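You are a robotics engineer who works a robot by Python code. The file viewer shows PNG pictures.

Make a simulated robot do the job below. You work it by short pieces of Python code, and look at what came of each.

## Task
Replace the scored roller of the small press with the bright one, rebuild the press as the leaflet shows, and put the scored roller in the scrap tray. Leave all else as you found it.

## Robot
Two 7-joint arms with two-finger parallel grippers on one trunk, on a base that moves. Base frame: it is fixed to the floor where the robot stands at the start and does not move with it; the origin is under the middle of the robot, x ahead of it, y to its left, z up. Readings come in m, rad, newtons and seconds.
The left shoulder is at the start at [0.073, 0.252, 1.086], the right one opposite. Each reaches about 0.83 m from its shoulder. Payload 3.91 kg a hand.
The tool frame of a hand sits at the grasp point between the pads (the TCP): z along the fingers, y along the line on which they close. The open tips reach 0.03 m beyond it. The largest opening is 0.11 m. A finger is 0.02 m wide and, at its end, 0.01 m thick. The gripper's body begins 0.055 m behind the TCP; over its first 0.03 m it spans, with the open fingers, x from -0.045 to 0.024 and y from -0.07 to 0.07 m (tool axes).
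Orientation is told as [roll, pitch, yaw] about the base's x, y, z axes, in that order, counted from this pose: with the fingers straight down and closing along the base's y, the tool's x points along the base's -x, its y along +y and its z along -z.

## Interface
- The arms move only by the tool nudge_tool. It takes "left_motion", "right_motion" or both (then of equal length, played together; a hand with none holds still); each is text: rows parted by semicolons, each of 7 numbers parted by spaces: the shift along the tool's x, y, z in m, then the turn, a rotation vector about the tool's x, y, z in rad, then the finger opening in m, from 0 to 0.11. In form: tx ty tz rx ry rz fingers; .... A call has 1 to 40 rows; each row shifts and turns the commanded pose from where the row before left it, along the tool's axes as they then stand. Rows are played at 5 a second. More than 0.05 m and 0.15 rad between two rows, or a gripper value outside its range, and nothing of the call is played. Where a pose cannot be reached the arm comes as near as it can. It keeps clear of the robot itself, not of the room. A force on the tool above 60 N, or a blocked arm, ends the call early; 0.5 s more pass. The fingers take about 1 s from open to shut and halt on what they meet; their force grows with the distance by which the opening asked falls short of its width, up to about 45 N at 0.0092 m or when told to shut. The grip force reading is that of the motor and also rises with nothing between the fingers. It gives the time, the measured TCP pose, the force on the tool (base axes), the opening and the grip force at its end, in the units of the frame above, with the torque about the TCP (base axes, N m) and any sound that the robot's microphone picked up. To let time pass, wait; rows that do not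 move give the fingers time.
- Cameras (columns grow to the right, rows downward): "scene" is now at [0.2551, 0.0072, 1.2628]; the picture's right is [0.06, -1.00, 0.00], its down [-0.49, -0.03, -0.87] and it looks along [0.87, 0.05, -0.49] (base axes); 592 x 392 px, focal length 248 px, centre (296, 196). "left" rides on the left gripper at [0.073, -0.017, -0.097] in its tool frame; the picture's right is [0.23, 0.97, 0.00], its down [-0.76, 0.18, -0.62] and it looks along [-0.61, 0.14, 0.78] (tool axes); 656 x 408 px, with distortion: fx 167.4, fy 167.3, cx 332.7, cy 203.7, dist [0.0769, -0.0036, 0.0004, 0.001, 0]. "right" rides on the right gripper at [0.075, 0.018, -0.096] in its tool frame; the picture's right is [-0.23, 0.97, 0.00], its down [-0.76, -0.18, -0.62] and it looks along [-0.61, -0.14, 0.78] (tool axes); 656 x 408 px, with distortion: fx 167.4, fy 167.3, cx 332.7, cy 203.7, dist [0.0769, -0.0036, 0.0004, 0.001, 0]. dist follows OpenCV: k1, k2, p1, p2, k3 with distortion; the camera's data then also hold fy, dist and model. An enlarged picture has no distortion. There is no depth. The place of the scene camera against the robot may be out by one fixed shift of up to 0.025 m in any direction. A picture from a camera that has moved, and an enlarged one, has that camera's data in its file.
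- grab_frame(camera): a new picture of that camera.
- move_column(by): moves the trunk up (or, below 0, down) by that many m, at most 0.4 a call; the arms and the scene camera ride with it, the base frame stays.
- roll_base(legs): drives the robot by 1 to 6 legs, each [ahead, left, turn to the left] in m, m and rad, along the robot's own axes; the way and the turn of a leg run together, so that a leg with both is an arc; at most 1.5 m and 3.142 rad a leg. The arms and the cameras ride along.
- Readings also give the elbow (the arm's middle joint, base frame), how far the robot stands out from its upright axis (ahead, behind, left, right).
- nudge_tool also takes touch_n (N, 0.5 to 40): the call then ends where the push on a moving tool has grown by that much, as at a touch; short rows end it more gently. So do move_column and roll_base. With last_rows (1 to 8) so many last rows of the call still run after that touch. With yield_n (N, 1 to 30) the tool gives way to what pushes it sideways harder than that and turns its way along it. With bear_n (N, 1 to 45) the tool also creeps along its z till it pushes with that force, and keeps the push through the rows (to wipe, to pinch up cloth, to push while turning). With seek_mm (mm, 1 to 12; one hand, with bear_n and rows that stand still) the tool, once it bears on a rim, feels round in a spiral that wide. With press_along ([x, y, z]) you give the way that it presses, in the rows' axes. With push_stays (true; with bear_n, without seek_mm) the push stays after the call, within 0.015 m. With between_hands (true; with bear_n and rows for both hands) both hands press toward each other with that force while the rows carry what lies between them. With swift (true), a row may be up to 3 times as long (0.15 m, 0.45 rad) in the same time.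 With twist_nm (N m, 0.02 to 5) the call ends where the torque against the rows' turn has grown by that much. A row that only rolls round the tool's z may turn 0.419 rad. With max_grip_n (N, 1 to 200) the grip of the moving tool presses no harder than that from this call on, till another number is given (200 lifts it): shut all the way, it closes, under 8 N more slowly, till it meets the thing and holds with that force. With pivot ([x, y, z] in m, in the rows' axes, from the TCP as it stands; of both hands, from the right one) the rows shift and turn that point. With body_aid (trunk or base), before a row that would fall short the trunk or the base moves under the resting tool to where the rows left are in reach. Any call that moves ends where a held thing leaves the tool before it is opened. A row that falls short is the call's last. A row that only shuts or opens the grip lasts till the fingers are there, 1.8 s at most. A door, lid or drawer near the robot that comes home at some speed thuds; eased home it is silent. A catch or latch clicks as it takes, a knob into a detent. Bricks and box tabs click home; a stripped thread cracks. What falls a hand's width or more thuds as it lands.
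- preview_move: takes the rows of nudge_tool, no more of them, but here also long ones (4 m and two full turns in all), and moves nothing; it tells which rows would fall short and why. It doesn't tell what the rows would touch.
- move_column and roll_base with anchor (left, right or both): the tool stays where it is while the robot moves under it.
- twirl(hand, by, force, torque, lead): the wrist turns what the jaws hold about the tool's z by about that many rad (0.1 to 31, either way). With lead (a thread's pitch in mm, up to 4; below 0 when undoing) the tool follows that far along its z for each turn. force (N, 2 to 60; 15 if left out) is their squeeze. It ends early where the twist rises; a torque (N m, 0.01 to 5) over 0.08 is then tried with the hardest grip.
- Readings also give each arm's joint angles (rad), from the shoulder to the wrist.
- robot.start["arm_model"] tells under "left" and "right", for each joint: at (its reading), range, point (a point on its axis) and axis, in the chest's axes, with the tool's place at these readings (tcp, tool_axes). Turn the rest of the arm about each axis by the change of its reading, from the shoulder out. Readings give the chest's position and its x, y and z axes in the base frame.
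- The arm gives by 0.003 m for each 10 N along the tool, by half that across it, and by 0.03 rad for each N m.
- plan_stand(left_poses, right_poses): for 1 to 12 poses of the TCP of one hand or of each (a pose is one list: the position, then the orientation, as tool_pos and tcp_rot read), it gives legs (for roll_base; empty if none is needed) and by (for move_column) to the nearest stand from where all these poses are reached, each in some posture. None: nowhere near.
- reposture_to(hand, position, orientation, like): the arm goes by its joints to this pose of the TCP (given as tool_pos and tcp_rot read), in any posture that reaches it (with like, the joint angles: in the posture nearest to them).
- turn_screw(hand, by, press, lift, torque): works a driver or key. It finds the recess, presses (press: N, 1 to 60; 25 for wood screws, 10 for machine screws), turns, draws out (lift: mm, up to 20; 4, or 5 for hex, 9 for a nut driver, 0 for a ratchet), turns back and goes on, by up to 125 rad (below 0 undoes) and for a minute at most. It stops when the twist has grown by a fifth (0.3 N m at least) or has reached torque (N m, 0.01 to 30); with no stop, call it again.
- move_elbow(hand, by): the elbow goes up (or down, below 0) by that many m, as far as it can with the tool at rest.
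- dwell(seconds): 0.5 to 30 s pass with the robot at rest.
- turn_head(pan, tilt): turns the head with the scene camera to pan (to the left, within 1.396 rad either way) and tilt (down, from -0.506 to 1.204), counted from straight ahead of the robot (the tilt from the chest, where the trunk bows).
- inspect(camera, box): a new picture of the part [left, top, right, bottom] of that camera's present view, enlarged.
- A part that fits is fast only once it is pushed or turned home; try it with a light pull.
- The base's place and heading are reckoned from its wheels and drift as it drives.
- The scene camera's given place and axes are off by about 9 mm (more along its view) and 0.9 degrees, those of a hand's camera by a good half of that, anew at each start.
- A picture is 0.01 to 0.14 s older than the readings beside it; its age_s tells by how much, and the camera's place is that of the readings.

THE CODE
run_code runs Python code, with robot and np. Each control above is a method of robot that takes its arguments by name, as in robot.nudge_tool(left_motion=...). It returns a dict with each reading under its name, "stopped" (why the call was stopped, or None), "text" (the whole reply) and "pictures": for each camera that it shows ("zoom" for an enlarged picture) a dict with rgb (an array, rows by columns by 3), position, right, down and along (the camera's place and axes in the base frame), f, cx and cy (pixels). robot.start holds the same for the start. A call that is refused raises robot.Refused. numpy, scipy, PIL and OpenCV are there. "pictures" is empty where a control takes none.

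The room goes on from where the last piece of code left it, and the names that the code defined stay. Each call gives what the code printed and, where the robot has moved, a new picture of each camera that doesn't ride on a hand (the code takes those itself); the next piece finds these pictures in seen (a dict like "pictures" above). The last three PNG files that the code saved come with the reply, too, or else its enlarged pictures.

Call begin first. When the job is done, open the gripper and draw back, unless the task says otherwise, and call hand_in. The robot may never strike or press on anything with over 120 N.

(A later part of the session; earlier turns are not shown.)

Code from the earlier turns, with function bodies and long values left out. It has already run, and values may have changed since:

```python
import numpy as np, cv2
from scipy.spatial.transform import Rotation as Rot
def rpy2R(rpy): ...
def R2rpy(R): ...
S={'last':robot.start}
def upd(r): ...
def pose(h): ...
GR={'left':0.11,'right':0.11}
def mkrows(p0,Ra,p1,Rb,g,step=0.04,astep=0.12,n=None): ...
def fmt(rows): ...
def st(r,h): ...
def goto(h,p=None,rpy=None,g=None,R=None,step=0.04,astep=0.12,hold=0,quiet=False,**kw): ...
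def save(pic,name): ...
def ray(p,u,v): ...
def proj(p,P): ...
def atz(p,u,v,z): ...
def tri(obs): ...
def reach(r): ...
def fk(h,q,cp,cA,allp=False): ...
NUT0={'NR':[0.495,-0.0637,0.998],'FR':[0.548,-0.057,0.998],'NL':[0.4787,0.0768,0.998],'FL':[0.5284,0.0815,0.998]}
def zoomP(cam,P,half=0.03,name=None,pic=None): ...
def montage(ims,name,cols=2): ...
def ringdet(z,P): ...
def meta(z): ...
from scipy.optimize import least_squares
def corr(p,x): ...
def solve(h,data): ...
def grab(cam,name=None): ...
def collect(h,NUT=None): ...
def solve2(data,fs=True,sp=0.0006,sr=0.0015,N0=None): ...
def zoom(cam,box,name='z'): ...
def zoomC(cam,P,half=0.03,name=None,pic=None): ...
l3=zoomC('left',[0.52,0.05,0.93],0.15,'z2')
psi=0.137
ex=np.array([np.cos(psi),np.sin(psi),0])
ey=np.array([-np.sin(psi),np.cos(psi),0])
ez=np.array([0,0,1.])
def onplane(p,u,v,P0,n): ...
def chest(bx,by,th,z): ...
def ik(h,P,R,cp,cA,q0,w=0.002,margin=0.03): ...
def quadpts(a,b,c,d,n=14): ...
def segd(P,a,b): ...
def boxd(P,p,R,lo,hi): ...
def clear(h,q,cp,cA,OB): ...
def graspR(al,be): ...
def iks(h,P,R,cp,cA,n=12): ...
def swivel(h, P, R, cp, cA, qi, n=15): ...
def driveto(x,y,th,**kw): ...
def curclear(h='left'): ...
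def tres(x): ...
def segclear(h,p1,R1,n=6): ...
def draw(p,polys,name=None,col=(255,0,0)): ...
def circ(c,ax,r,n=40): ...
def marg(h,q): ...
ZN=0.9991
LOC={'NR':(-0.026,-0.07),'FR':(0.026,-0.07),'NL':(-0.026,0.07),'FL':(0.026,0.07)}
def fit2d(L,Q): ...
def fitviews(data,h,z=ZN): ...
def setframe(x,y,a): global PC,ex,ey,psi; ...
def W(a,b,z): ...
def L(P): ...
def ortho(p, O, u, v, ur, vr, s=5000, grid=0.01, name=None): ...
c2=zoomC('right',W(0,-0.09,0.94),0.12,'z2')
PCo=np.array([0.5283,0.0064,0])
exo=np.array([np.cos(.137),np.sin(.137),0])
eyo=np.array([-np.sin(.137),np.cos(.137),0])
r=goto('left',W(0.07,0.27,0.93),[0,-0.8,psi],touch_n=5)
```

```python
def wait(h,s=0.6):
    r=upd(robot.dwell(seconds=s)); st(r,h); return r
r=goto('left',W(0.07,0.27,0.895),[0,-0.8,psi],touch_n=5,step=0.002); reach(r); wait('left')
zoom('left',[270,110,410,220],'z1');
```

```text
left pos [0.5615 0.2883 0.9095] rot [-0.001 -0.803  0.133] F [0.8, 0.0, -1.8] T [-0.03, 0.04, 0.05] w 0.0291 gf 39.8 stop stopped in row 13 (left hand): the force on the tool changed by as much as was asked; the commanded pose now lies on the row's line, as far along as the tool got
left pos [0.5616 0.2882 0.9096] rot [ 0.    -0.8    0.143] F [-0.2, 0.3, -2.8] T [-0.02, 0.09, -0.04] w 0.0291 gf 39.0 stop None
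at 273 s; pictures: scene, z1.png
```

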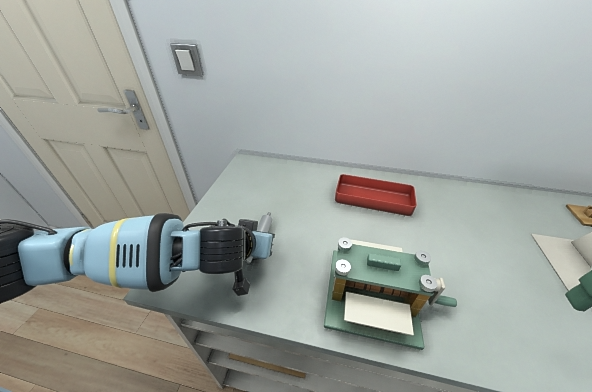

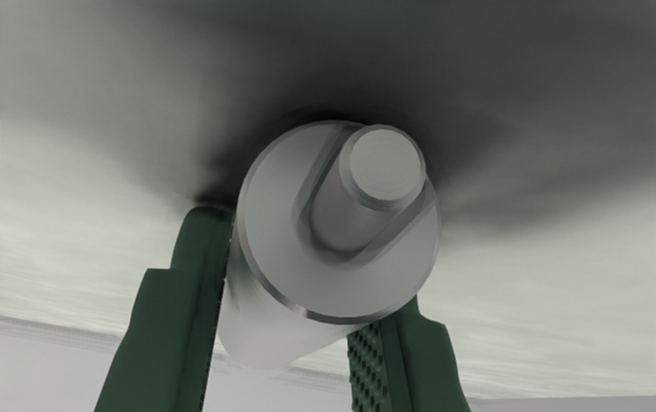

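```python
r=goto('left',g=0.033,hold=4); zA=zoom('left',[270,110,410,220],None)
p,R=pose('left'); r=goto('left',p+[0,0,0.001],g=0.038,hold=4); wait('left',1.5); zB=zoom('left',[270,110,410,220],None)
r=goto('left',g=0.05,hold=4); wait('left',2); zC=zoom('left',[270,110,410,220],None)
wait('left',3); zD=zoom('left',[270,110,410,220],None)
montage([z['rgb'] for z in (zA,zB,zC,zD)],'m')
```

```text
left pos [0.5611 0.2879 0.9096] rot [ 0.    -0.798  0.143] F [1.0, 0.1, 0.3] T [-0.01, 0.01, 0.02] w 0.0333 gf 0.0 stop None
left pos [0.5615 0.2877 0.9095] rot [ 0.    -0.8    0.143] F [-0.4, -0.6, 0.4] T [0.03, 0.03, -0.01] w 0.0382 gf 0.1 stop None
left pos [0.5615 0.2877 0.9095] rot [ 0.    -0.798  0.143] F [-0.8, -0.4, -0.1] T [0.01, 0.0, 0.01] w 0.0382 gf 0.0 stop None
left pos [0.5615 0.2877 0.9095] rot [ 0.    -0.798  0.143] F [-1.0, 0.6, -0.5] T [-0.04, 0.02, 0.01] w 0.05 gf 0.1 stop None
left pos [0.5615 0.2877 0.9096] rot [ 0.    -0.8    0.143] F [-0.8, -0.3, 0.0] T [0.01, 0.01, -0.01] w 0.05 gf 0.1 stop None
left pos [0.5615 0.2877 0.9096] rot [ 0.    -0.8    0.143] F [-0.1, -0.3, -0.1] T [-0.04, 0.03, 0.0] w 0.05 gf 0.0 stop None
at 284 s; pictures: scene, m.png
```

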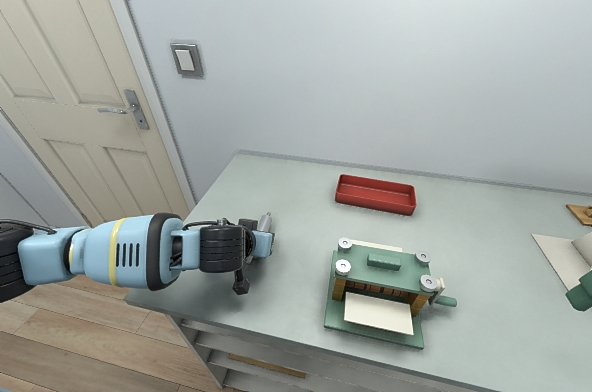

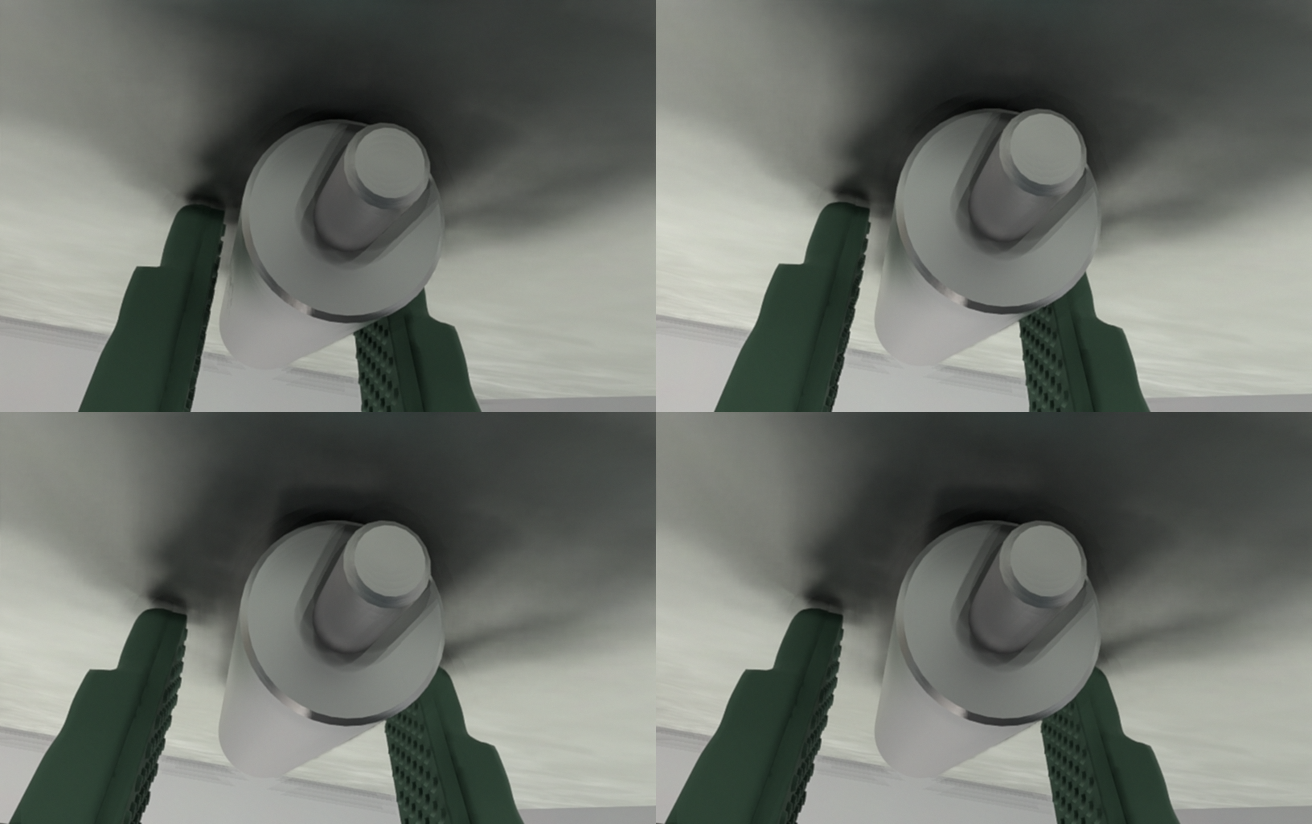

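```python
p,R=pose('left'); r=goto('left',p+[0,0,0.07],step=0.02,quiet=True)
r=goto('left',W(0.07,0.27,1.05),[0,0,psi],g=0.08); reach(r); print(r['left_joint angles'])
lb=zoomC('left',W(0.09,0.27,0.895),0.16,'z1')
r=goto('left',W(-0.03,0.30,1.10),[0,0,psi]); reach(r)
r=upd(robot.turn_head(pan=-0.08,tilt=0.75))
r=goto('right',W(-0.026,-0.07,1.07),[0,0,psi],g=0.045); reach(r); print(r['text'])
grab('right','h1');
```

```text
left pos [0.558  0.2858 1.049 ] rot [0.    0.001 0.129] F [-0.2, -0.9, 0.3] T [0.0, -0.01, 0.02] w 0.0803 gf 0.0 stop None
[1.665, 0.641, -1.216, 1.651, 1.422, -1.812, 1.0]
left pos [0.4601 0.2994 1.1012] rot [-0.001 -0.006  0.14 ] F [-0.4, -0.3, 0.2] T [0.01, 0.01, 0.0] w 0.0803 gf 0.0 stop None
right pos [ 0.5114 -0.0657  1.0715] rot [-0.004  0.006  0.13 ] F [0.1, 0.3, -0.2] T [0.03, 0.04, -0.02] w 0.0454 gf 0.1 stop None
clock: 291.3
left_tool_pos: [0.4601, 0.2998, 1.1013]
left_tcp_rot: [-0.001, -0.006, 0.14]
left_ft_force: [0.4, 0.0, 0.1]
left_torque: [-0.03, 0.02, 0.02]
left_gripper_width: 0.0803
left_grip_force: 0.0
left_joint angles: [1.806, 0.866, -1.272, 2.051, 1.651, -1.813, 1.232]
left_elbow: [0.294, 0.5509, 1.2154]
right_tool_pos: [0.5114, -0.0657, 1.0715]
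right_tcp_rot: [-0.004, 0.006, 0.13]
right_ft_force: [0.1, 0.3, -0.2]
right_torque: [0.03, 0.04, -0.02]
right_gripper_width: 0.0454
right_grip_force: 0.1
right_joint angles: [2.124, 0.646, -1.759, 1.939, -1.382, 1.477, -1.916]
right_elbow: [0.4195, -0.3611, 1.2843]
right joints allow a turn about the tool's z of: [5.236, -1.047]
trunk travel left (down, up): [-0.47, 0.044]
robot x, y, heading: [0.0678, 0.0408, 0.089]
stands out: [0.478, 0.28, 0.558, 0.496]
chest position: [0.0861, 0.0406, 1.2236]
chest axes: [[0.9537, 0.0898, -0.2869], [-0.0938, 0.9956, -0.0002], [0.2856, 0.0271, 0.958]]
head pan, tilt: [-0.079, 0.75]
stops so far: 1
at 291 s; pictures: scene, z1.png, h1.png
```

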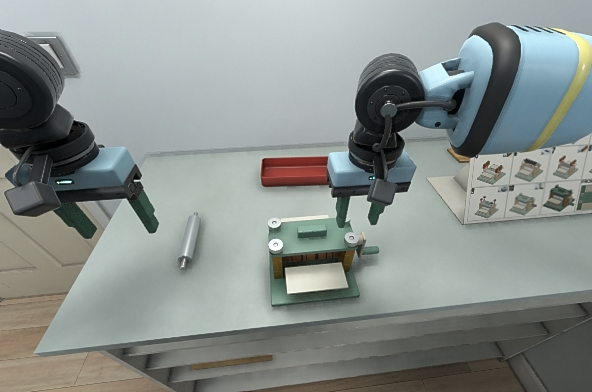

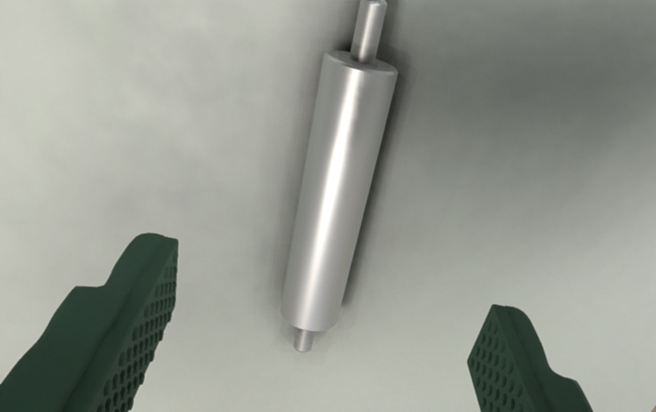

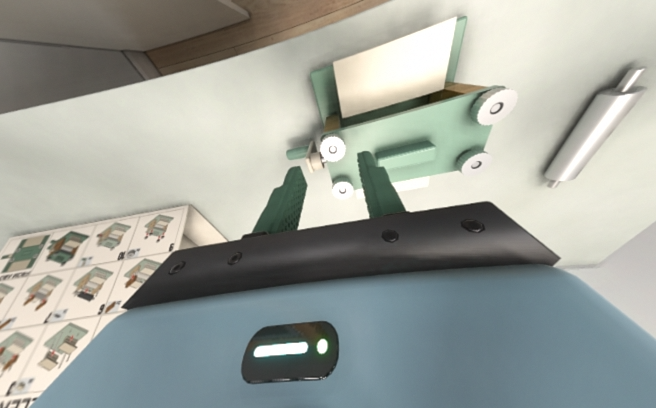

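```python
def sync():
    return upd(robot.dwell(seconds=0.5))
def rings(h,pts,pic=None,half=0.04):
    p=pic or grab(h); out={}
    for k,P in pts.items():
        uv=proj(p,P)[0]
        if not(15<uv[0]<640 and 10<uv[1]<228): continue
        z=zoomC(h,P,half,pic=p); e=ringdet(z,P)
        if e: out[k]=(z,e)
    return out
def shift_from(obs,pts,fixz=False):
    # offset of the seen press against the model, in this reading's frame
    def res(d):
        o=[]
        for k,(z,e) in obs.items():
            P=np.array(pts[k])+d; o+=list((proj(z,P)[0]-np.array(e[0]))*np.dot(P-z['position'],z['along'])/z['f']/0.0001)
        return np.r_[o,d[2]/(0.00001 if fixz else 0.0006)]
    s=least_squares(res,np.zeros(3),x_scale=0.001); return s.x,np.abs(s.fun[:-1]).max()*0.1
def rel(h,d=(0,0,0),rv=(0,0,0),g=None,step=0.02,hold=0,quiet=True,**kw):
    p,R=pose(h); return goto(h,p+np.array(d),R=Rot.from_rotvec(rv).as_matrix()@R,g=g,step=step,hold=hold,quiet=quiet,**kw)
def rerr(h,Rt): return Rot.from_matrix(Rt@pose(h)[1].T).as_rotvec()
RV=rpy2R([0,0,psi])
r=goto('right',W(-0.026,-0.07,1.04),R=RV,quiet=True); sync()
for i in range(3):
    ob=rings('right',NUT0); d,e=shift_from(ob,NUT0); p,R=pose('right')
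    err=W(-0.026,-0.07,1.04)+d-p; print(list(ob),d,round(e,2),'err',err,rerr('right',RV))
    if np.linalg.norm(err[:2])<0.0003: break
    rel('right',[err[0],err[1],0],rerr('right',RV)); sync()
zoomC('right',NUT0['NR'],0.06,'z1'); zoomC('scene',NUT0['NR'],0.07,'z2');
```

```text
['NR', 'FR'] [-0.0002 -0.0011  0.0009] 0.08 err [-0.0007 -0.001   0.0018] [-0.0069  0.0061 -0.0051]
['NR', 'FR'] [-0.0009 -0.0003  0.0001] 0.02 err [-0.0011  0.0004  0.0022] [ 0.0025 -0.0037  0.004 ]
['NR'] [ 0.0003 -0.0002 -0.    ] 0.0 err [ 0.0004 -0.0003  0.002 ] [ 0.0022  0.0064 -0.004 ]
at 296 s; pictures: scene, z1.png, z2.png
```

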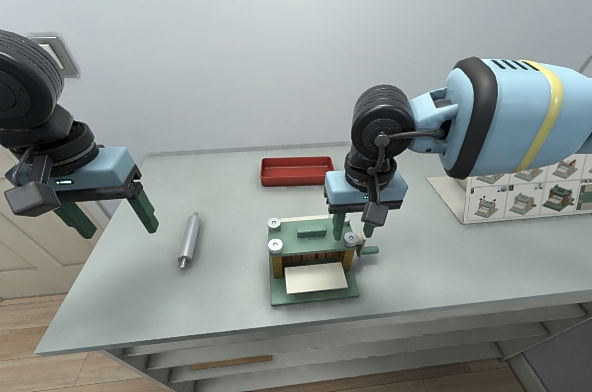

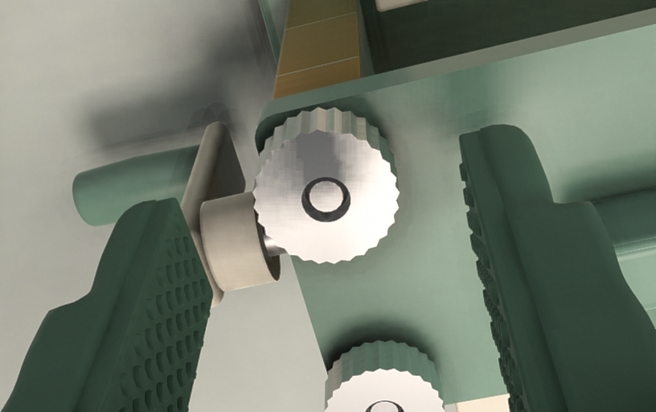

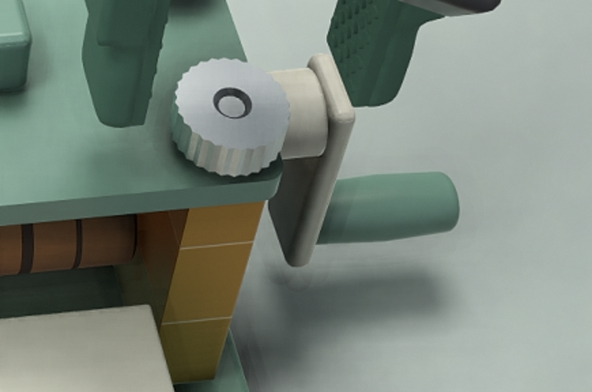

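```python
r=rel('right',[0,0,-0.015],step=0.01,quiet=False)
r=rel('right',[0,0,-0.014],step=0.001,touch_n=3,quiet=False); wait('right')
z=zoomC('right',NUT0['NR'],0.05,'z1')
ob=rings('right',NUT0); d,e=shift_from(ob,NUT0); print(list(ob),d,W(-0.026,-0.07,ZN)+d-pose('right')[0])
```

```text
right pos [ 0.5095 -0.0622  1.0233] rot [0.008 0.    0.131] F [0.0, -0.2, -0.5] T [0.02, 0.0, 0.01] w 0.0454 gf 0.0 stop None
right pos [ 0.5085 -0.0628  1.016 ] rot [0.006 0.002 0.131] F [-0.1, -0.5, 0.6] T [0.0, 0.0, 0.01] w 0.0454 gf 0.2 stop stopped in row 11 (right hand): the force on the tool changed by as much as was asked; the commanded pose now lies on the row's line, as far along as the tool got
right pos [ 0.5087 -0.0628  1.016 ] rot [0.006 0.003 0.132] F [-0.4, 0.0, -0.3] T [0.02, 0.02, -0.01] w 0.0454 gf 0.0 stop None
['NR'] [-0.0004 -0.0013  0.    ] [ 0.0011 -0.0025 -0.0169]
at 300 s; pictures: scene, z1.png
```

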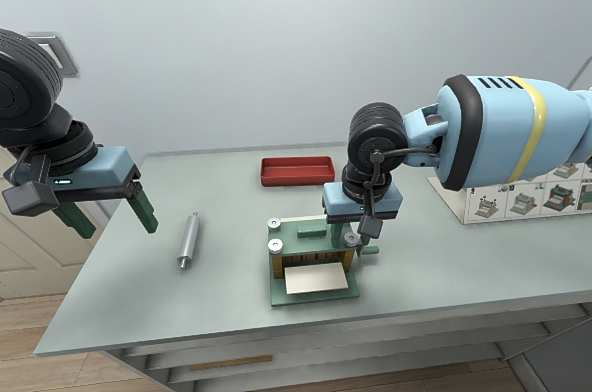

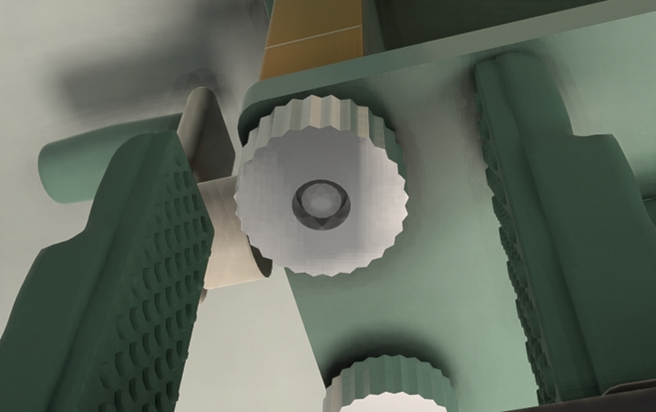

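```python
def centre(h,k,ztcp,Rt,zring=ZN,tol=0.0004,n=6,P=None,gain=0.8):
    P0=np.array(NUT0[k] if P is None else P,float); P0[2]=zring
    for i in range(n):
        z=zoomC(h,P0,0.04); e=ringdet(z,P0)
        if e is None: save(z,'fail'); print('no ring'); return False
        X=atz(z,*e[0],zring); p,R=pose(h)
        ax=p+R[:,2]*(p[2]-(zring-0.006))/(-R[2,2])
        err=np.r_[X[:2]-ax[:2],ztcp-p[2]]; re=rerr(h,Rt)
        print(' err',(err*1000).round(1),'rot',(re*1000).round(0))
        if np.linalg.norm(err[:2])<tol and abs(err[2])<0.0008: return True
        rel(h,err*gain,re*0.5 if np.abs(re[:2]).max()>0.006 else (0,0,0)); sync()
    return False
rel('right',[0,0,0.002]); sync()
centre('right','NR',1.0178,RV)
r=rel('right',g=0.0,max_grip_n=15,hold=2,quiet=False); wait('right')
z=zoomC('right',NUT0['NR'],0.05,'z1')
```

```text
err [-0.6 -1.2 -1. ] rot [-6. -4.  3.]
 err [ 1.4 -1.4  0.3] rot [-6. -4.  3.]
 err [ 0.6  0.  -1. ] rot [-6. -4.  3.]
 err [-0.9  0.4  1.1] rot [-6. -4.  3.]
 err [ 2.8 -0.8  2.2] rot [-6. -4.  3.]
 err [-1.6 -0.2 -0.1] rot [-6. -4.  3.]
right pos [ 0.5115 -0.0645  1.0179] rot [0.006 0.003 0.132] F [0.6, 0.7, 0.6] T [0.0, 0.02, 0.0] w 0.025 gf 13.0 stop None
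right pos [ 0.5115 -0.0645  1.0179] rot [0.006 0.003 0.132] F [0.0, 0.2, 0.0] T [0.01, -0.01, 0.0] w 0.025 gf 13.5 stop None
at 310 s; pictures: scene, z1.png
```

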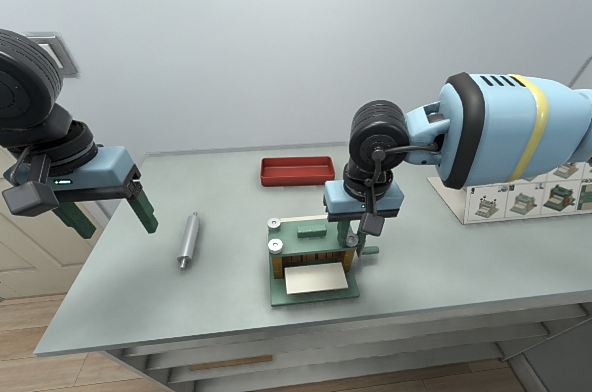

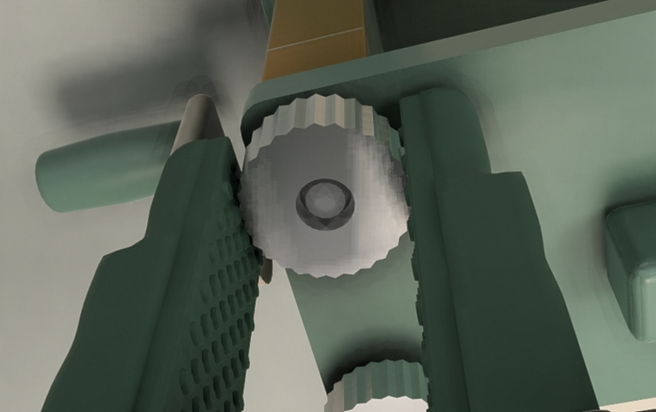

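```python
rel('right',g=0.045,hold=3); rel('right',[0,0,0.04])
goto('right',W(0.015,-0.01,1.09),R=RV,g=0.11,quiet=True); sync()
def vis():
    ob=rings('right',NUT0)
    def res(d):
        o=[]
        for k,(z,e) in ob.items():
            P=np.array(NUT0[k])+d; o+=list((proj(z,P)[0]-np.array(e[0]))*np.dot(P-z['position'],z['along'])/z['f']/0.0001)
        return np.array(o)
    s=least_squares(res,np.zeros(3),x_scale=0.001); return pose('right')[0]-s.x,len(ob)
v0,n=vis(); p0=pose('right')[0]; cum=np.zeros(3)
for d in [(0,0,0),(1,0,0),(1,0,0),(1,0,0),(-1,0,0),(-1,0,0),(-1,0,0),(0,1,0),(0,1,0),(0,-1,0),(0,-1,0),(0,0,-1),(0,0,-1),(0,0,1),(0,0,1),(.3,0,0),(.3,0,0),(-.3,0,0),(-.3,0,0)]:
    d=np.array(d)/1000; rel('right',d); sync(); v,n=vis(); cum+=d
    print((cum*1000).round(1),'vis',((v-v0)*1000).round(2),n,'read',((pose('right')[0]-p0)*1000).round(1),S['last']['right_tcp_rot'],S['last']['chest position'])
grab('right','h1');
```

```text
[0. 0. 0.] vis [-0.17 -0.22  0.06] 4 read [-0.1 -0.1  0. ] [-0.004, -0.001, 0.135] [0.085, 0.0423, 1.2252]
[1. 0. 0.] vis [-0.18 -0.2   0.07] 4 read [-0.1 -0.1  0. ] [-0.004, -0.001, 0.135] [0.085, 0.0423, 1.2252]
[2. 0. 0.] vis [ 1.77 -1.66  0.28] 4 read [ 0.3 -1.7  1.1] [-0.004, -0.001, 0.135] [0.085, 0.0423, 1.2252]
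[3. 0. 0.] vis [-0.34 -0.45  1.58] 4 read [-0.4 -0.3  1.9] [-0.004, -0.001, 0.135] [0.085, 0.0423, 1.2252]
[2. 0. 0.] vis [1.8  0.84 0.83] 4 read [ 1.  -0.7  0.9] [-0.004, -0.001, 0.135] [0.085, 0.0423, 1.2252]
[1. 0. 0.] vis [-1.14 -0.06  1.3 ] 4 read [-1.2 -0.3  1.6] [-0.004, -0.001, 0.135] [0.085, 0.0423, 1.2252]
[0. 0. 0.] vis [-1.23 -0.06  1.27] 4 read [-1.2 -0.3  1.6] [-0.004, -0.001, 0.135] [0.085, 0.0423, 1.2252]
[0. 1. 0.] vis [-2.42  3.2   1.88] 4 read [-2.   1.8  2.2] [-0.004, -0.001, 0.135] [0.085, 0.0423, 1.2252]
[0. 2. 0.] vis [-1.34  2.15  2.36] 4 read [-2.1  2.1  2.4] [-0.004, -0.001, 0.135] [0.085, 0.0423, 1.2252]
[0. 1. 0.] vis [-3.06  1.55  0.32] 4 read [-2.2  0.2  0.8] [-0.004, -0.001, 0.135] [0.085, 0.0423, 1.2252]
[0. 0. 0.] vis [-3.05  1.56  0.22] 4 read [-2.2  0.3  0.8] [-0.004, -0.001, 0.135] [0.085, 0.0423, 1.2252]
[ 0.  0. -1.] vis [-3.06  1.57  0.21] 4 read [-2.2  0.3  0.8] [-0.004, -0.001, 0.135] [0.085, 0.0423, 1.2252]
Traceback (most recent call last):
  File "code58", line 13, in <module>
    d=np.array(d)/1000; rel('right',d); sync(); v,n=vis(); cum+=d
                                                    ~~~^^
  File "code58", line 4, in vis
    ob=rings('right',NUT0)
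  File "code55", line 8, in rings
    z=zoomC(h,P,half,pic=p); e=ringdet(z,P)
                               ~~~~~~~^^^^^
  File "code16", line 15, in ringdet
    if not (0.97<a/ea<1.03): continue
                 ~^~~
ZeroDivisionError: float division by zero
at 325 s; pictures: scene, 729_zoom.png, 730_zoom.png, 731_zoom.png
```

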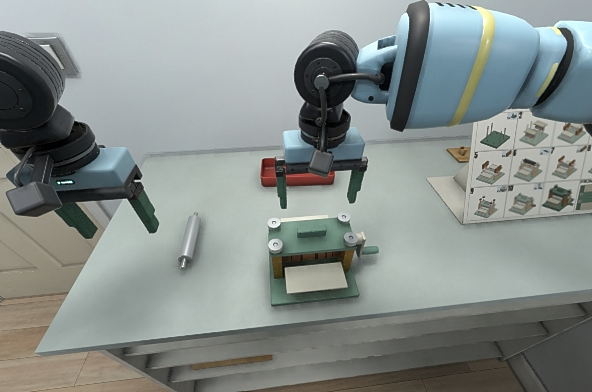

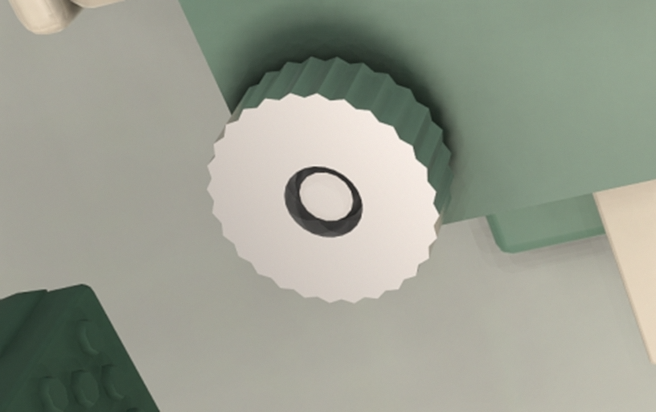

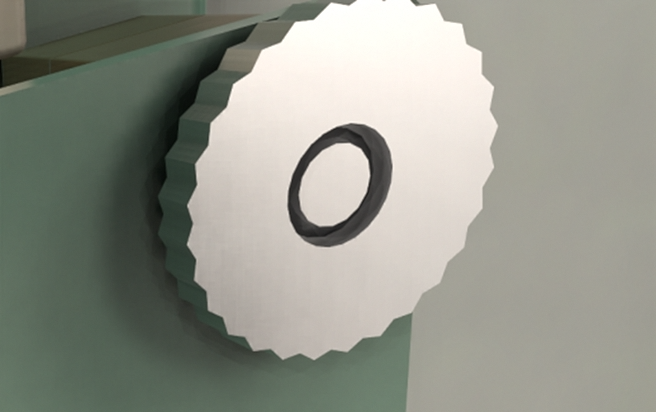

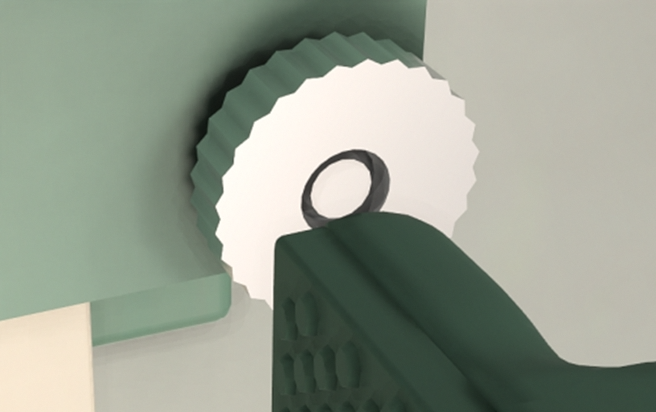

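```python
def ringdet(z,P,rad=0.0043):
    g=cv2.cvtColor(z['rgb'],cv2.COLOR_RGB2GRAY); uv=proj(z,P)[0]
    d=np.dot(np.array(P)-z['position'],z['along']); rp=z['f']*rad/d
    best=None; gb=cv2.GaussianBlur(g,(0,0),1)
    for th in [0.55,0.65,0.45,0.75]:
        x,y=int(uv[0]),int(uv[1]); k=int(rp*3)
        sub=g[max(0,y-k):y+k,max(0,x-k):x+k]
        if sub.size==0: return None
        m=(gb<np.percentile(sub,85)*th).astype(np.uint8)
        cs,_=cv2.findContours(m,cv2.RETR_LIST,cv2.CHAIN_APPROX_NONE)
        for c in cs:
            if len(c)<30: continue
            e=cv2.fitEllipse(c); a=cv2.contourArea(c); ea=np.pi*e[1][0]*e[1][1]/4
            if not ea>1 or not (0.97<a/ea<1.03): continue
            if not (0.85*rp<max(e[1])/2<1.6*rp): continue
            if np.hypot(e[0][0]-uv[0],e[0][1]-uv[1])>4*rp: continue
            if best is None or a>best[0]: best=(a,e)
        if best: return best[1]
    return None
def vis6(h='right'):
    ob=rings(h,NUT0); p,R=pose(h)
    def res(x):
        o=[]
        for k,(z,e) in ob.items():
            P=p+Rot.from_rotvec(-x[3:]).apply(np.array(NUT0[k])-p-x[:3]); o+=list((proj(z,P)[0]-np.array(e[0]))*np.dot(P-z['position'],z['along'])/z['f']/0.00003)
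        return np.r_[o,x[3:]/0.005]
    s=least_squares(res,np.zeros(6),x_scale=0.001); return p+s.x[:3],Rot.from_rotvec(s.x[3:]).as_matrix()@R,len(ob)
goto('right',W(0.02,0.0,1.09),R=RV,g=0.11,quiet=True); sync()
v0,Rv0,n=vis6(); p0=pose('right')[0]; cum=np.zeros(3); q0=np.array(S['last']['right_joint angles'])
for d,stp in [((0,0,0),1),((0,0,-3),.3),((0,0,-3),.3),((0,0,3),.3),((0,0,3),.3),((0,0,-3),3),((0,0,-3),3),((0,0,3),3),((0,0,3),3),((2,0,0),.2),((-2,0,0),.2),((0,2,0),.2),((0,-2,0),.2),((0,0,0),1),((0,0,0),1)]:
    d=np.array(d)/1000; rel('right',d,step=stp/1000); sync(); v,Rv,n=vis6(); cum+=d
    print((cum*1000).round(1),'vis',((v-v0)*1000).round(1),(Rot.from_matrix(Rv@Rv0.T).as_rotvec()*1000).round(0),n,'read',((pose('right')[0]-p0)*1000).round(1),S['last']['right_tcp_rot'],((S['last']['right_joint angles']-q0)*1000).round(0))
grab('right','h1');
```

```text
[0. 0. 0.] vis [ 0.1 -0.1 -0. ] [0. 0. 0.] 4 read [ 0.1 -0.1  0. ] [0.003, -0.002, 0.138] [0. 0. 0. 0. 0. 0. 0.]
[ 0.  0. -3.] vis [ 0.7  0.9 -1.6] [-2.  0.  1.] 4 read [-0.2 -0.7 -2.3] [0.003, -0.002, 0.138] [-5.  4. -2.  3. -5. -5.  0.]
[ 0.  0. -6.] vis [ 1.  -0.8 -5.3] [-0.  3. -4.] 4 read [ 0.7 -1.4 -5.2] [0.003, -0.002, 0.136] [-10.   2.  -4.   0. -10.  -7.  -2.]
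[ 0.  0. -3.] vis [-1.4  1.1 -0.8] [-1.  0. -2.] 4 read [-1.1  0.1 -1.5] [0.003, -0.002, 0.136] [-5.  2.  1.  5. -5. -4.  5.]
[0. 0. 0.] vis [1.7 1.6 2. ] [-1.  1. -1.] 4 read [ 1.1 -1.   2.2] [0.004, -0.002, 0.137] [-1.  2.  5. -2. -1.  3. -2.]
[ 0.  0. -3.] vis [ 0.8  2.8 -0.8] [-3.  0. -0.] 4 read [-0.1  0.9 -1.2] [0.002, -0.003, 0.138] [-7.  0.  3. -2. -5.  0.  0.]
[ 0.  0. -6.] vis [ 0.7  1.9 -5.1] [-2.  1.  0.] 4 read [ 0.4  0.2 -5.4] [0.003, -0.002, 0.138] [-12.   4.   0.   2. -12.  -5.   0.]
[ 0.  0. -3.] vis [ 2.2  2.6 -2.2] [-1. -0. -1.] 4 read [ 1.2 -0.5 -3.1] [0.003, -0.002, 0.138] [-8.  4.  3.  0. -8.  0.  0.]
[0. 0. 0.] vis [ 1.  1. -0.] [-0. -0.  0.] 4 read [ 0.7 -0.9 -0.3] [0.003, -0.002, 0.138] [-5.  4.  7. -2. -5.  3. -2.]
[2. 0. 0.] vis [ 5.4  2.2 -0.4] [-1.  2. -0.] 4 read [ 4.   0.7 -0.3] [0.003, -0.002, 0.138] [ -7.  -2.   7. -12.  -5.   5.  -9.]
[0. 0. 0.] vis [0.6 0.7 0.4] [-1.  1.  1.] 4 read [ 0.9 -0.7  0.2] [0.003, -0.002, 0.138] [-7.  2.  7. -2. -5.  5. -2.]
[0. 2. 0.] vis [-0.4  2.6  1.8] [-0.  2.  1.] 4 read [-0.1  1.5  1.7] [0.003, -0.002, 0.138] [-5. -3. 10. -4. -3.  7.  3.]
[0. 0. 0.] vis [0.2 1.2 1.9] [-2.  1. -0.] 4 read [ 0.1 -0.4  1.4] [0.002, -0.002, 0.138] [-5.  2. 10. -2. -5.  7.  0.]
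[0. 0. 0.] vis [0.1 1.2 1.8] [-2.  1.  0.] 4 read [ 0.  -0.3  1.3] [0.002, -0.002, 0.138] [-5.  2. 10. -2. -5.  7.  0.]
[0. 0. 0.] vis [0.1 1.2 1.8] [-2.  2. -0.] 4 read [ 0.  -0.3  1.3] [0.002, -0.002, 0.138] [-5.  2. 10. -2. -5.  7.  0.]
at 355 s; pictures: scene, h1.png
```

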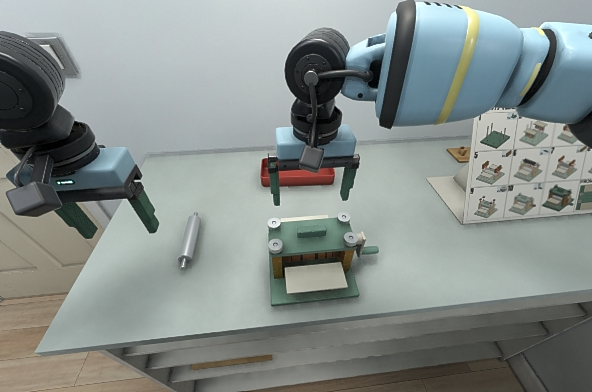

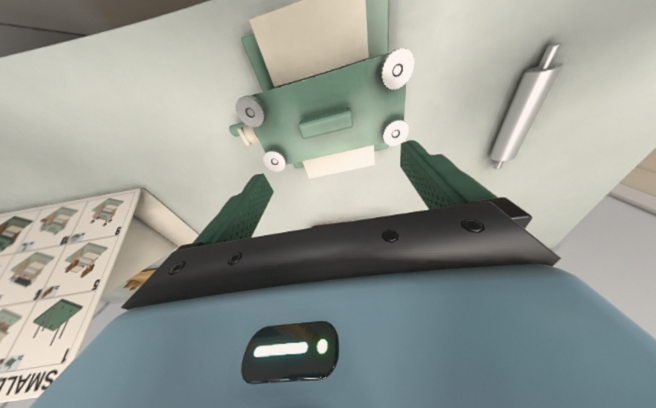

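```python
EST={}
def reset(h): p,R=pose(h); EST[h]=[p,R,1]
def fuse(h):
    p,R=pose(h); E=EST[h]; k=max(1/(E[2]+1),0.2)
    if np.linalg.norm(p-E[0])>0.006: reset(h); return
    E[0]=E[0]+k*(p-E[0]); E[1]=Rot.from_rotvec(k*Rot.from_matrix(R@E[1].T).as_rotvec()).as_matrix()@E[1]; E[2]+=1
def go(h,p=None,R=None,g=None,step=0.03,astep=0.12,hold=0,free=True,quiet=True,**kw):
    E=EST[h]; p1=E[0] if p is None else np.array(p,float); R1=E[1] if R is None else R
    if g is not None: GR[h]=g
    moved=np.linalg.norm(p1-E[0])>0.0015 or np.linalg.norm(R1-E[1])>0.02
    rows=mkrows(E[0],E[1],p1,R1,GR[h],step,astep)+[[0]*6+[GR[h]]]*hold
    r=upd(robot.nudge_tool(**{h+'_motion':fmt(rows)},**kw))
    short='out of reach' in r['text']
    if r['stopped'] or short or any(k in kw for k in ('bear_n','yield_n')): reset(h)
    else:
        E[0],E[1]=p1,R1
        if free and moved: fuse(h)
    extra=[l for l in r['text'].split('\n') if not any(l.startswith(s) for s in ('clock','left_','right_','left joints','right joints','trunk','robot x','stands','chest','head','stops so','stopped in'))]
    if extra: print('  >>',extra)
    if not quiet or r['stopped']: stl(h)
    return r
def dgo(h,d=(0,0,0),rv=(0,0,0),**kw):
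    E=EST[h]; return go(h,E[0]+d[0]*ex+d[1]*ey+d[2]*ez,Rot.from_rotvec(rv[0]*ex+rv[1]*ey+rv[2]*ez).as_matrix()@E[1],**kw)
def stl(h):
    r=S['last']; p,R=pose(h); B=np.c_[ex,ey,ez]; o=R2rpy(R)
    print(h,'L',(L(p)*1000).round(1),'est',(L(EST[h][0])*1000).round(1),'tilt',((B.T@R[:,2])[:2]*1000).round(0),'yaw',round(o[2]-psi,3),'F',(B.T@r[h+'_ft_force']).round(1),'T',(B.T@r[h+'_torque']).round(2),'w',r[h+'_gripper_width'],'gf',r[h+'_grip_force'],('STOP '+r['stopped'][:70]) if r['stopped'] else '')
def wait(h,s=0.6):
    r=upd(robot.dwell(seconds=s)); stl(h); return r
def RY(a): return rpy2R([0,0,psi+a])
def extra(r): print([l for l in r['text'].split('\n') if not any(l.startswith(s) for s in ('clock','left_','right_','left joints','right joints','trunk','robot x','stands','chest','head','stops so'))])
reset('left');reset('right')
def nuterr(h,P,zr=ZN):
    P0=np.array(P,float); P0[2]=zr; z=zoomC(h,P0,0.04); e=ringdet(z,P0)
    if e is None: save(z,'fail'); return None
    X=atz(z,*e[0],zr); p,R=pose(h); ax=p+R[:,2]*(p[2]-(zr-0.006))/(-R[2,2]); d=X-ax
    return np.array([d@ex,d@ey])
def overnut(h,k,yaw,zt=1.0185):
    a,b=LOC[k]
    for zz in (1.06,1.045,1.035,1.026,zt): go(h,W(a,b,zz),RY(yaw),g=0.04)
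    stl(h); e=nuterr(h,NUT0[k]); print('err',e if e is None else (e*1000).round(1)); return e
e=overnut('right','NR',0)
```

```text
right L [ -25.8  -70.9 1018.4] est [ -26.   -70.2 1018.5] tilt [0. 0.] yaw 0.004 F [-0.4 -0.   0.5] T [0.02 0.02 0.01] w 0.0409 gf 0.0 
err [-0.2  1.1]
at 360 s; pictures: scene, 853_zoom.png
```

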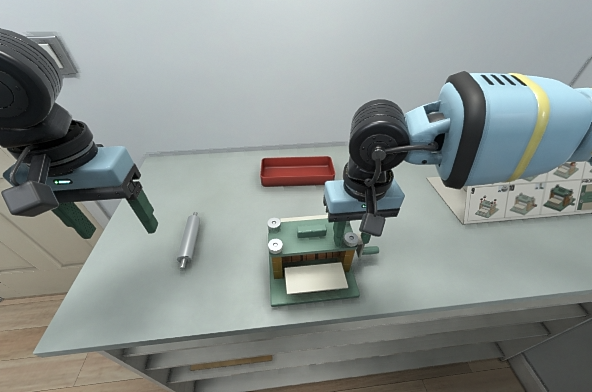

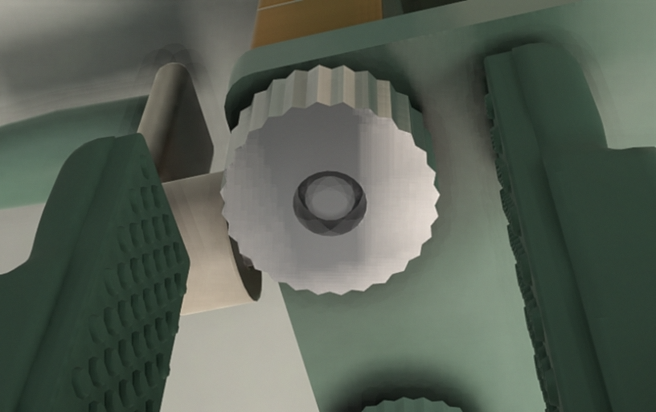

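```python
go('right',g=0.0,max_grip_n=35,hold=3,quiet=False)
for i in range(8):
    dgo('right',rv=(0,0,0.03 if i<5 else 0.15),hold=2,free=False,quiet=False)
z=zoomC('right',NUT0['NR'],0.04,'z1')
```

```text
right L [ -25.7  -70.4 1018.2] est [ -26.   -70.2 1018.5] tilt [0. 0.] yaw 0.004 F [0.2 2.7 0.2] T [-0.02  0.01 -0.02] w 0.0246 gf 30.9 
right L [ -25.1  -70.8 1019.4] est [ -26.   -70.2 1018.5] tilt [0. 0.] yaw 0.029 F [ 3.2 -0.2 -0.5] T [-0.07  0.02 -0.03] w 0.0246 gf 31.2 
right L [ -25.1  -70.8 1019.4] est [ -26.   -70.2 1018.5] tilt [1. 0.] yaw 0.06 F [-0.  -0.2  2.7] T [ 0.    0.03 -0.08] w 0.0246 gf 30.5 
right L [ -25.1  -70.8 1019.5] est [ -26.   -70.2 1018.5] tilt [ 0. -2.] yaw 0.086 F [ 0.5 -3.5  0.1] T [ 0.01 -0.   -0.05] w 0.0246 gf 30.1 
right L [ -25.1  -70.8 1019.5] est [ -26.   -70.2 1018.5] tilt [ 0. -2.] yaw 0.119 F [ 0.6 -0.9 -0.2] T [ 0.03 -0.02 -0.07] w 0.0246 gf 30.5 
right L [ -25.1  -70.8 1019.5] est [ -26.   -70.2 1018.5] tilt [0. 0.] yaw 0.147 F [-0.3 -0.2  1.4] T [-0.   -0.02 -0.07] w 0.0246 gf 31.0 
right L [ -25.1  -70.7 1019.5] est [ -26.   -70.2 1018.5] tilt [1. 0.] yaw 0.301 F [ 0.2 -0.1 -0.6] T [-0.02  0.   -0.02] w 0.0246 gf 30.8 
right L [ -25.1  -70.7 1019.5] est [ -26.   -70.2 1018.5] tilt [1. 3.] yaw 0.452 F [-1.4  2.5  2.8] T [-0.04  0.01 -0.03] w 0.0246 gf 31.2 
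right L [ -25.2  -70.6 1019.5] est [ -26.   -70.2 1018.5] tilt [3. 1.] yaw 0.603 F [ 3.3 -0.1 -0.5] T [0.04 0.04 0.  ] w 0.0246 gf 30.4
at 368 s; pictures: scene, z1.png
```

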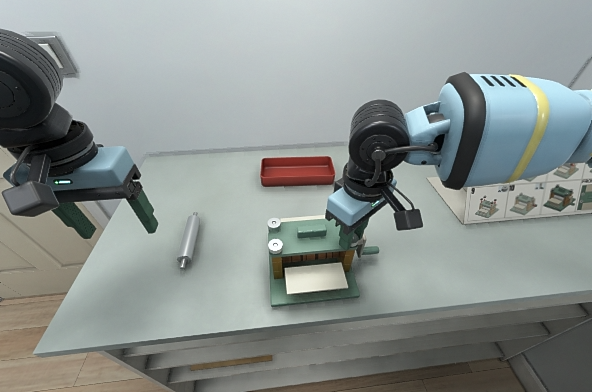

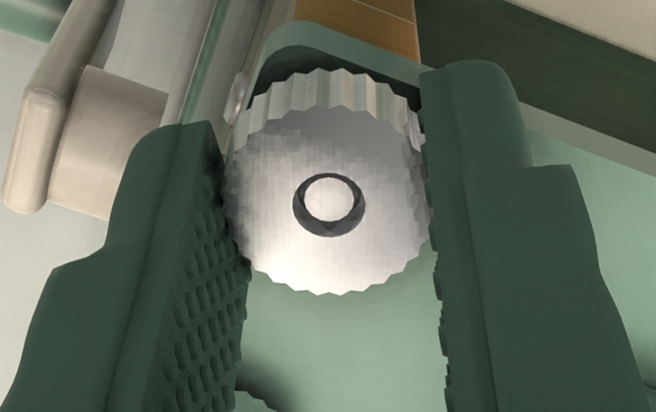

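```python
r=upd(robot.twirl(hand='right',by=-12.566,force=15,lead=-1.25)); extra(r); stl('right'); print(r['clock'])
zs=zoomC('scene',NUT0['NR'],0.05,'z2')
z=zoomC('right',NUT0['NR'],0.04,'z1')
```

```text
['fingers rolled: -12.566', 'strokes: 5']
right L [ -25.6  -70.7 1021.4] est [ -26.   -70.2 1018.5] tilt [9. 6.] yaw 0.606 F [ 0.2 -0.1  0.7] T [ 0.02 -0.   -0.03] w 0.0391 gf 0.1 
422.8
at 423 s; pictures: scene, z2.png, z1.png
```

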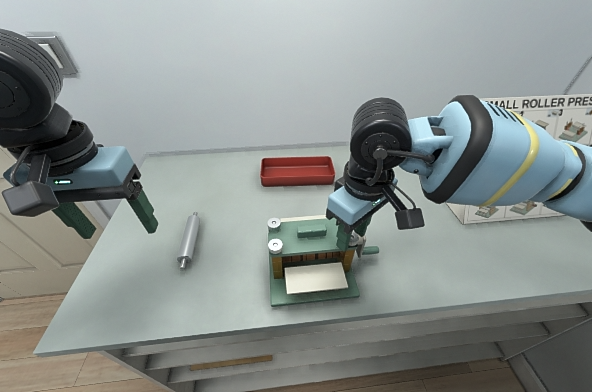

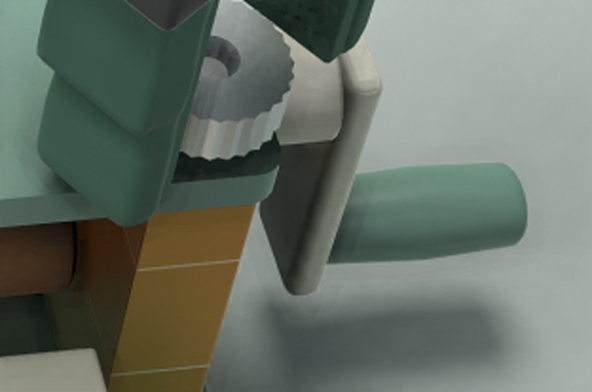

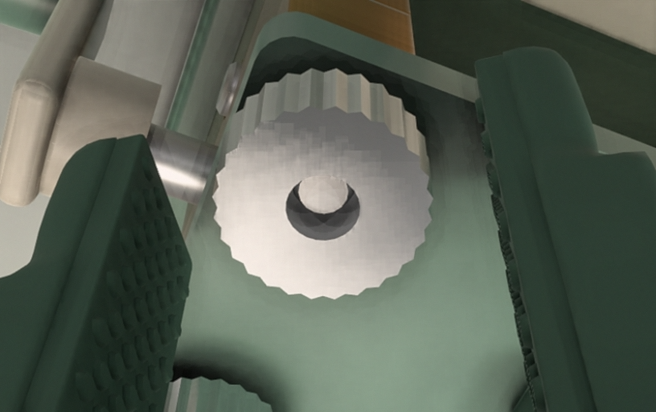

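```python
r=upd(robot.twirl(hand='right',by=-18.85,force=15,lead=-1.25)); extra(r); stl('right'); print(r['clock'],r['right_elbow'],r['right_joint angles'])
zs=zoomC('scene',NUT0['NR'],0.05,'z2')
z=zoomC('right',NUT0['NR'],0.04,'z1')
```

```text
['fingers rolled: -9.425', 'strokes: 4', 'stopped: it has come off its thread and is still held']
right L [ -25.7  -69.5 1031.2] est [ -26.   -70.2 1018.5] tilt [8. 1.] yaw 0.614 F [-1.8 -0.1  0. ] T [0.02 0.02 0.05] w 0.0251 gf 12.2 STOP it has come off its thread and is still held
464.7 [0.4213, -0.3562, 1.1635] [1.641, 0.637, -1.292, 1.96, -1.693, 1.766, -2.51]
at 465 s; pictures: scene, z2.png, z1.png
```

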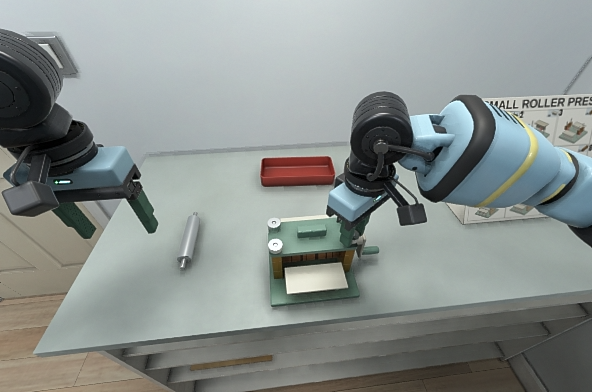

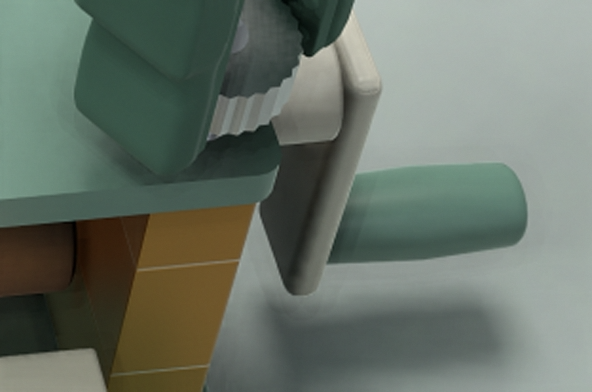

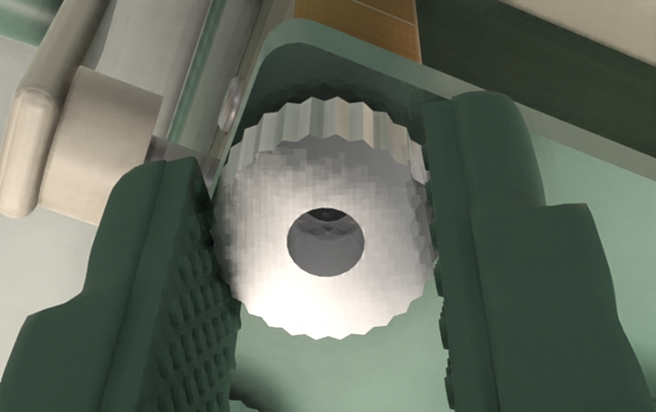

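```python
reset('right')
dgo('right',(0,0,0.012),step=0.003,quiet=False)
dgo('right',(0,0,0.03))
STORE={'NR':(-0.07,-0.22),'FR':(-0.025,-0.22),'NL':(0.02,-0.22),'FL':(0.065,-0.22)}
def putnut(k):
    a,b=STORE[k]
    go('right',W(a,b,1.06),RY(0)); go('right',W(a,b,0.95)); go('right',W(a,b,0.925),step=0.01)
    r=go('right',W(a,b,0.905),step=0.001,touch_n=3); wait('right'); return r
r=putnut('NR'); print(r['right_elbow'])
zs=zoomC('scene',NUT0['NR'],0.05,'z2')
z=zoomC('right',W(*STORE['NR'],0.894),0.04,'z1')
```

```text
right L [ -26.8  -71.7 1040.4] est [ -26.3  -70.6 1041.8] tilt [8. 1.] yaw 0.614 F [ 0.5  0.4 -1.3] T [-0.01 -0.01 -0.01] w 0.0247 gf 30.1 
right L [ -71.9 -218.5  914.4] est [ -71.9 -218.5  914.4] tilt [0. 0.] yaw 0.004 F [-0.9  0.4 -0.8] T [-0.03  0.01  0.02] w 0.0247 gf 30.8 STOP stopped in row 13 (right hand): the force on the tool changed by as mu
right L [ -70.  -218.8  913.7] est [ -71.9 -218.5  914.4] tilt [0. 0.] yaw 0.004 F [-0.5  0.3 -0.7] T [ 0.    0.01 -0.01] w 0.0247 gf 30.1 
[0.3181, -0.4757, 1.1499]
at 474 s; pictures: scene, z2.png, z1.png
```

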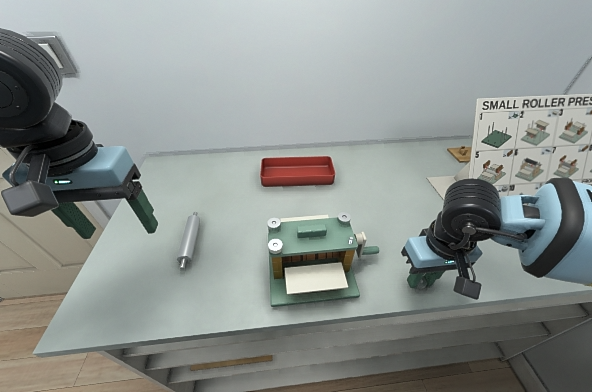

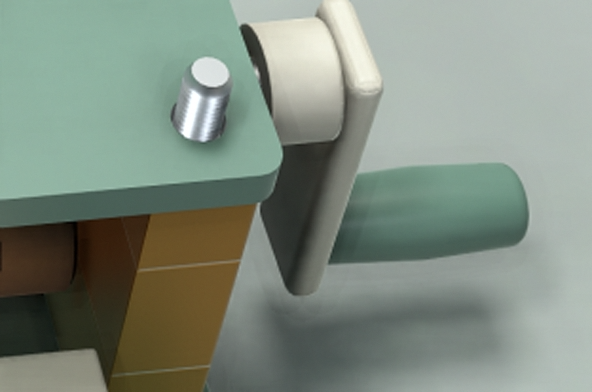

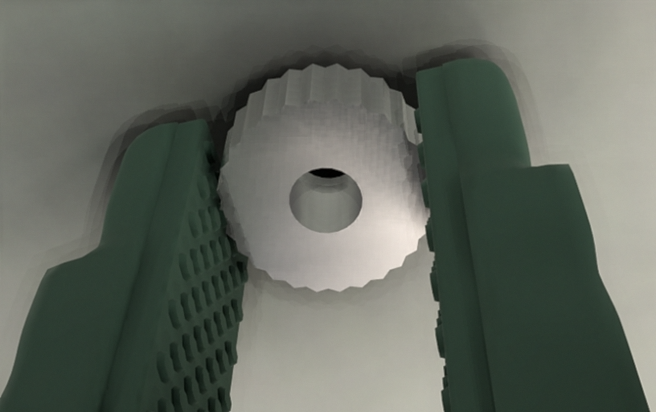

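```python
def release_up(h,g,dz=0.14):
    go(h,g=g,hold=3,free=False); dgo(h,(0,0,0.02),step=0.01); dgo(h,(0,0,dz-0.02))
def undo(k):
    go('right',W(*LOC[k],1.07),RY(0),g=0.04)
    e=overnut('right',k,0)
    if e is None or np.abs(e).max()>0.0025: print('check'); return False
    r=upd(robot.twirl(hand='right',by=-28,force=20,lead=-1.25)); extra(r); reset('right'); stl('right'); print(r['right_elbow'])
    if not (r['stopped'] and 'come off' in r['stopped']): return False
    GR['right']=0.0
    r=dgo('right',(0,0,0.012),step=0.003,touch_n=6,quiet=False)
    if r['stopped']: return False
    dgo('right',(0,0,0.03)); return True
release_up('right',0.04)
if undo('FR'):
    putnut('FR'); z=zoomC('right',W(*STORE['FR'],0.894),0.04,'z1')
```

```text
right L [  26.6  -68.6 1019.7] est [  26.1  -69.7 1018.7] tilt [-1. -1.] yaw 0.0 F [-0.2 -0.7  0.7] T [-0.02 -0.01  0.05] w 0.0394 gf 0.1 
err [-1.4 -2.5]
check
at 482 s; pictures: scene, 901_zoom.png
```

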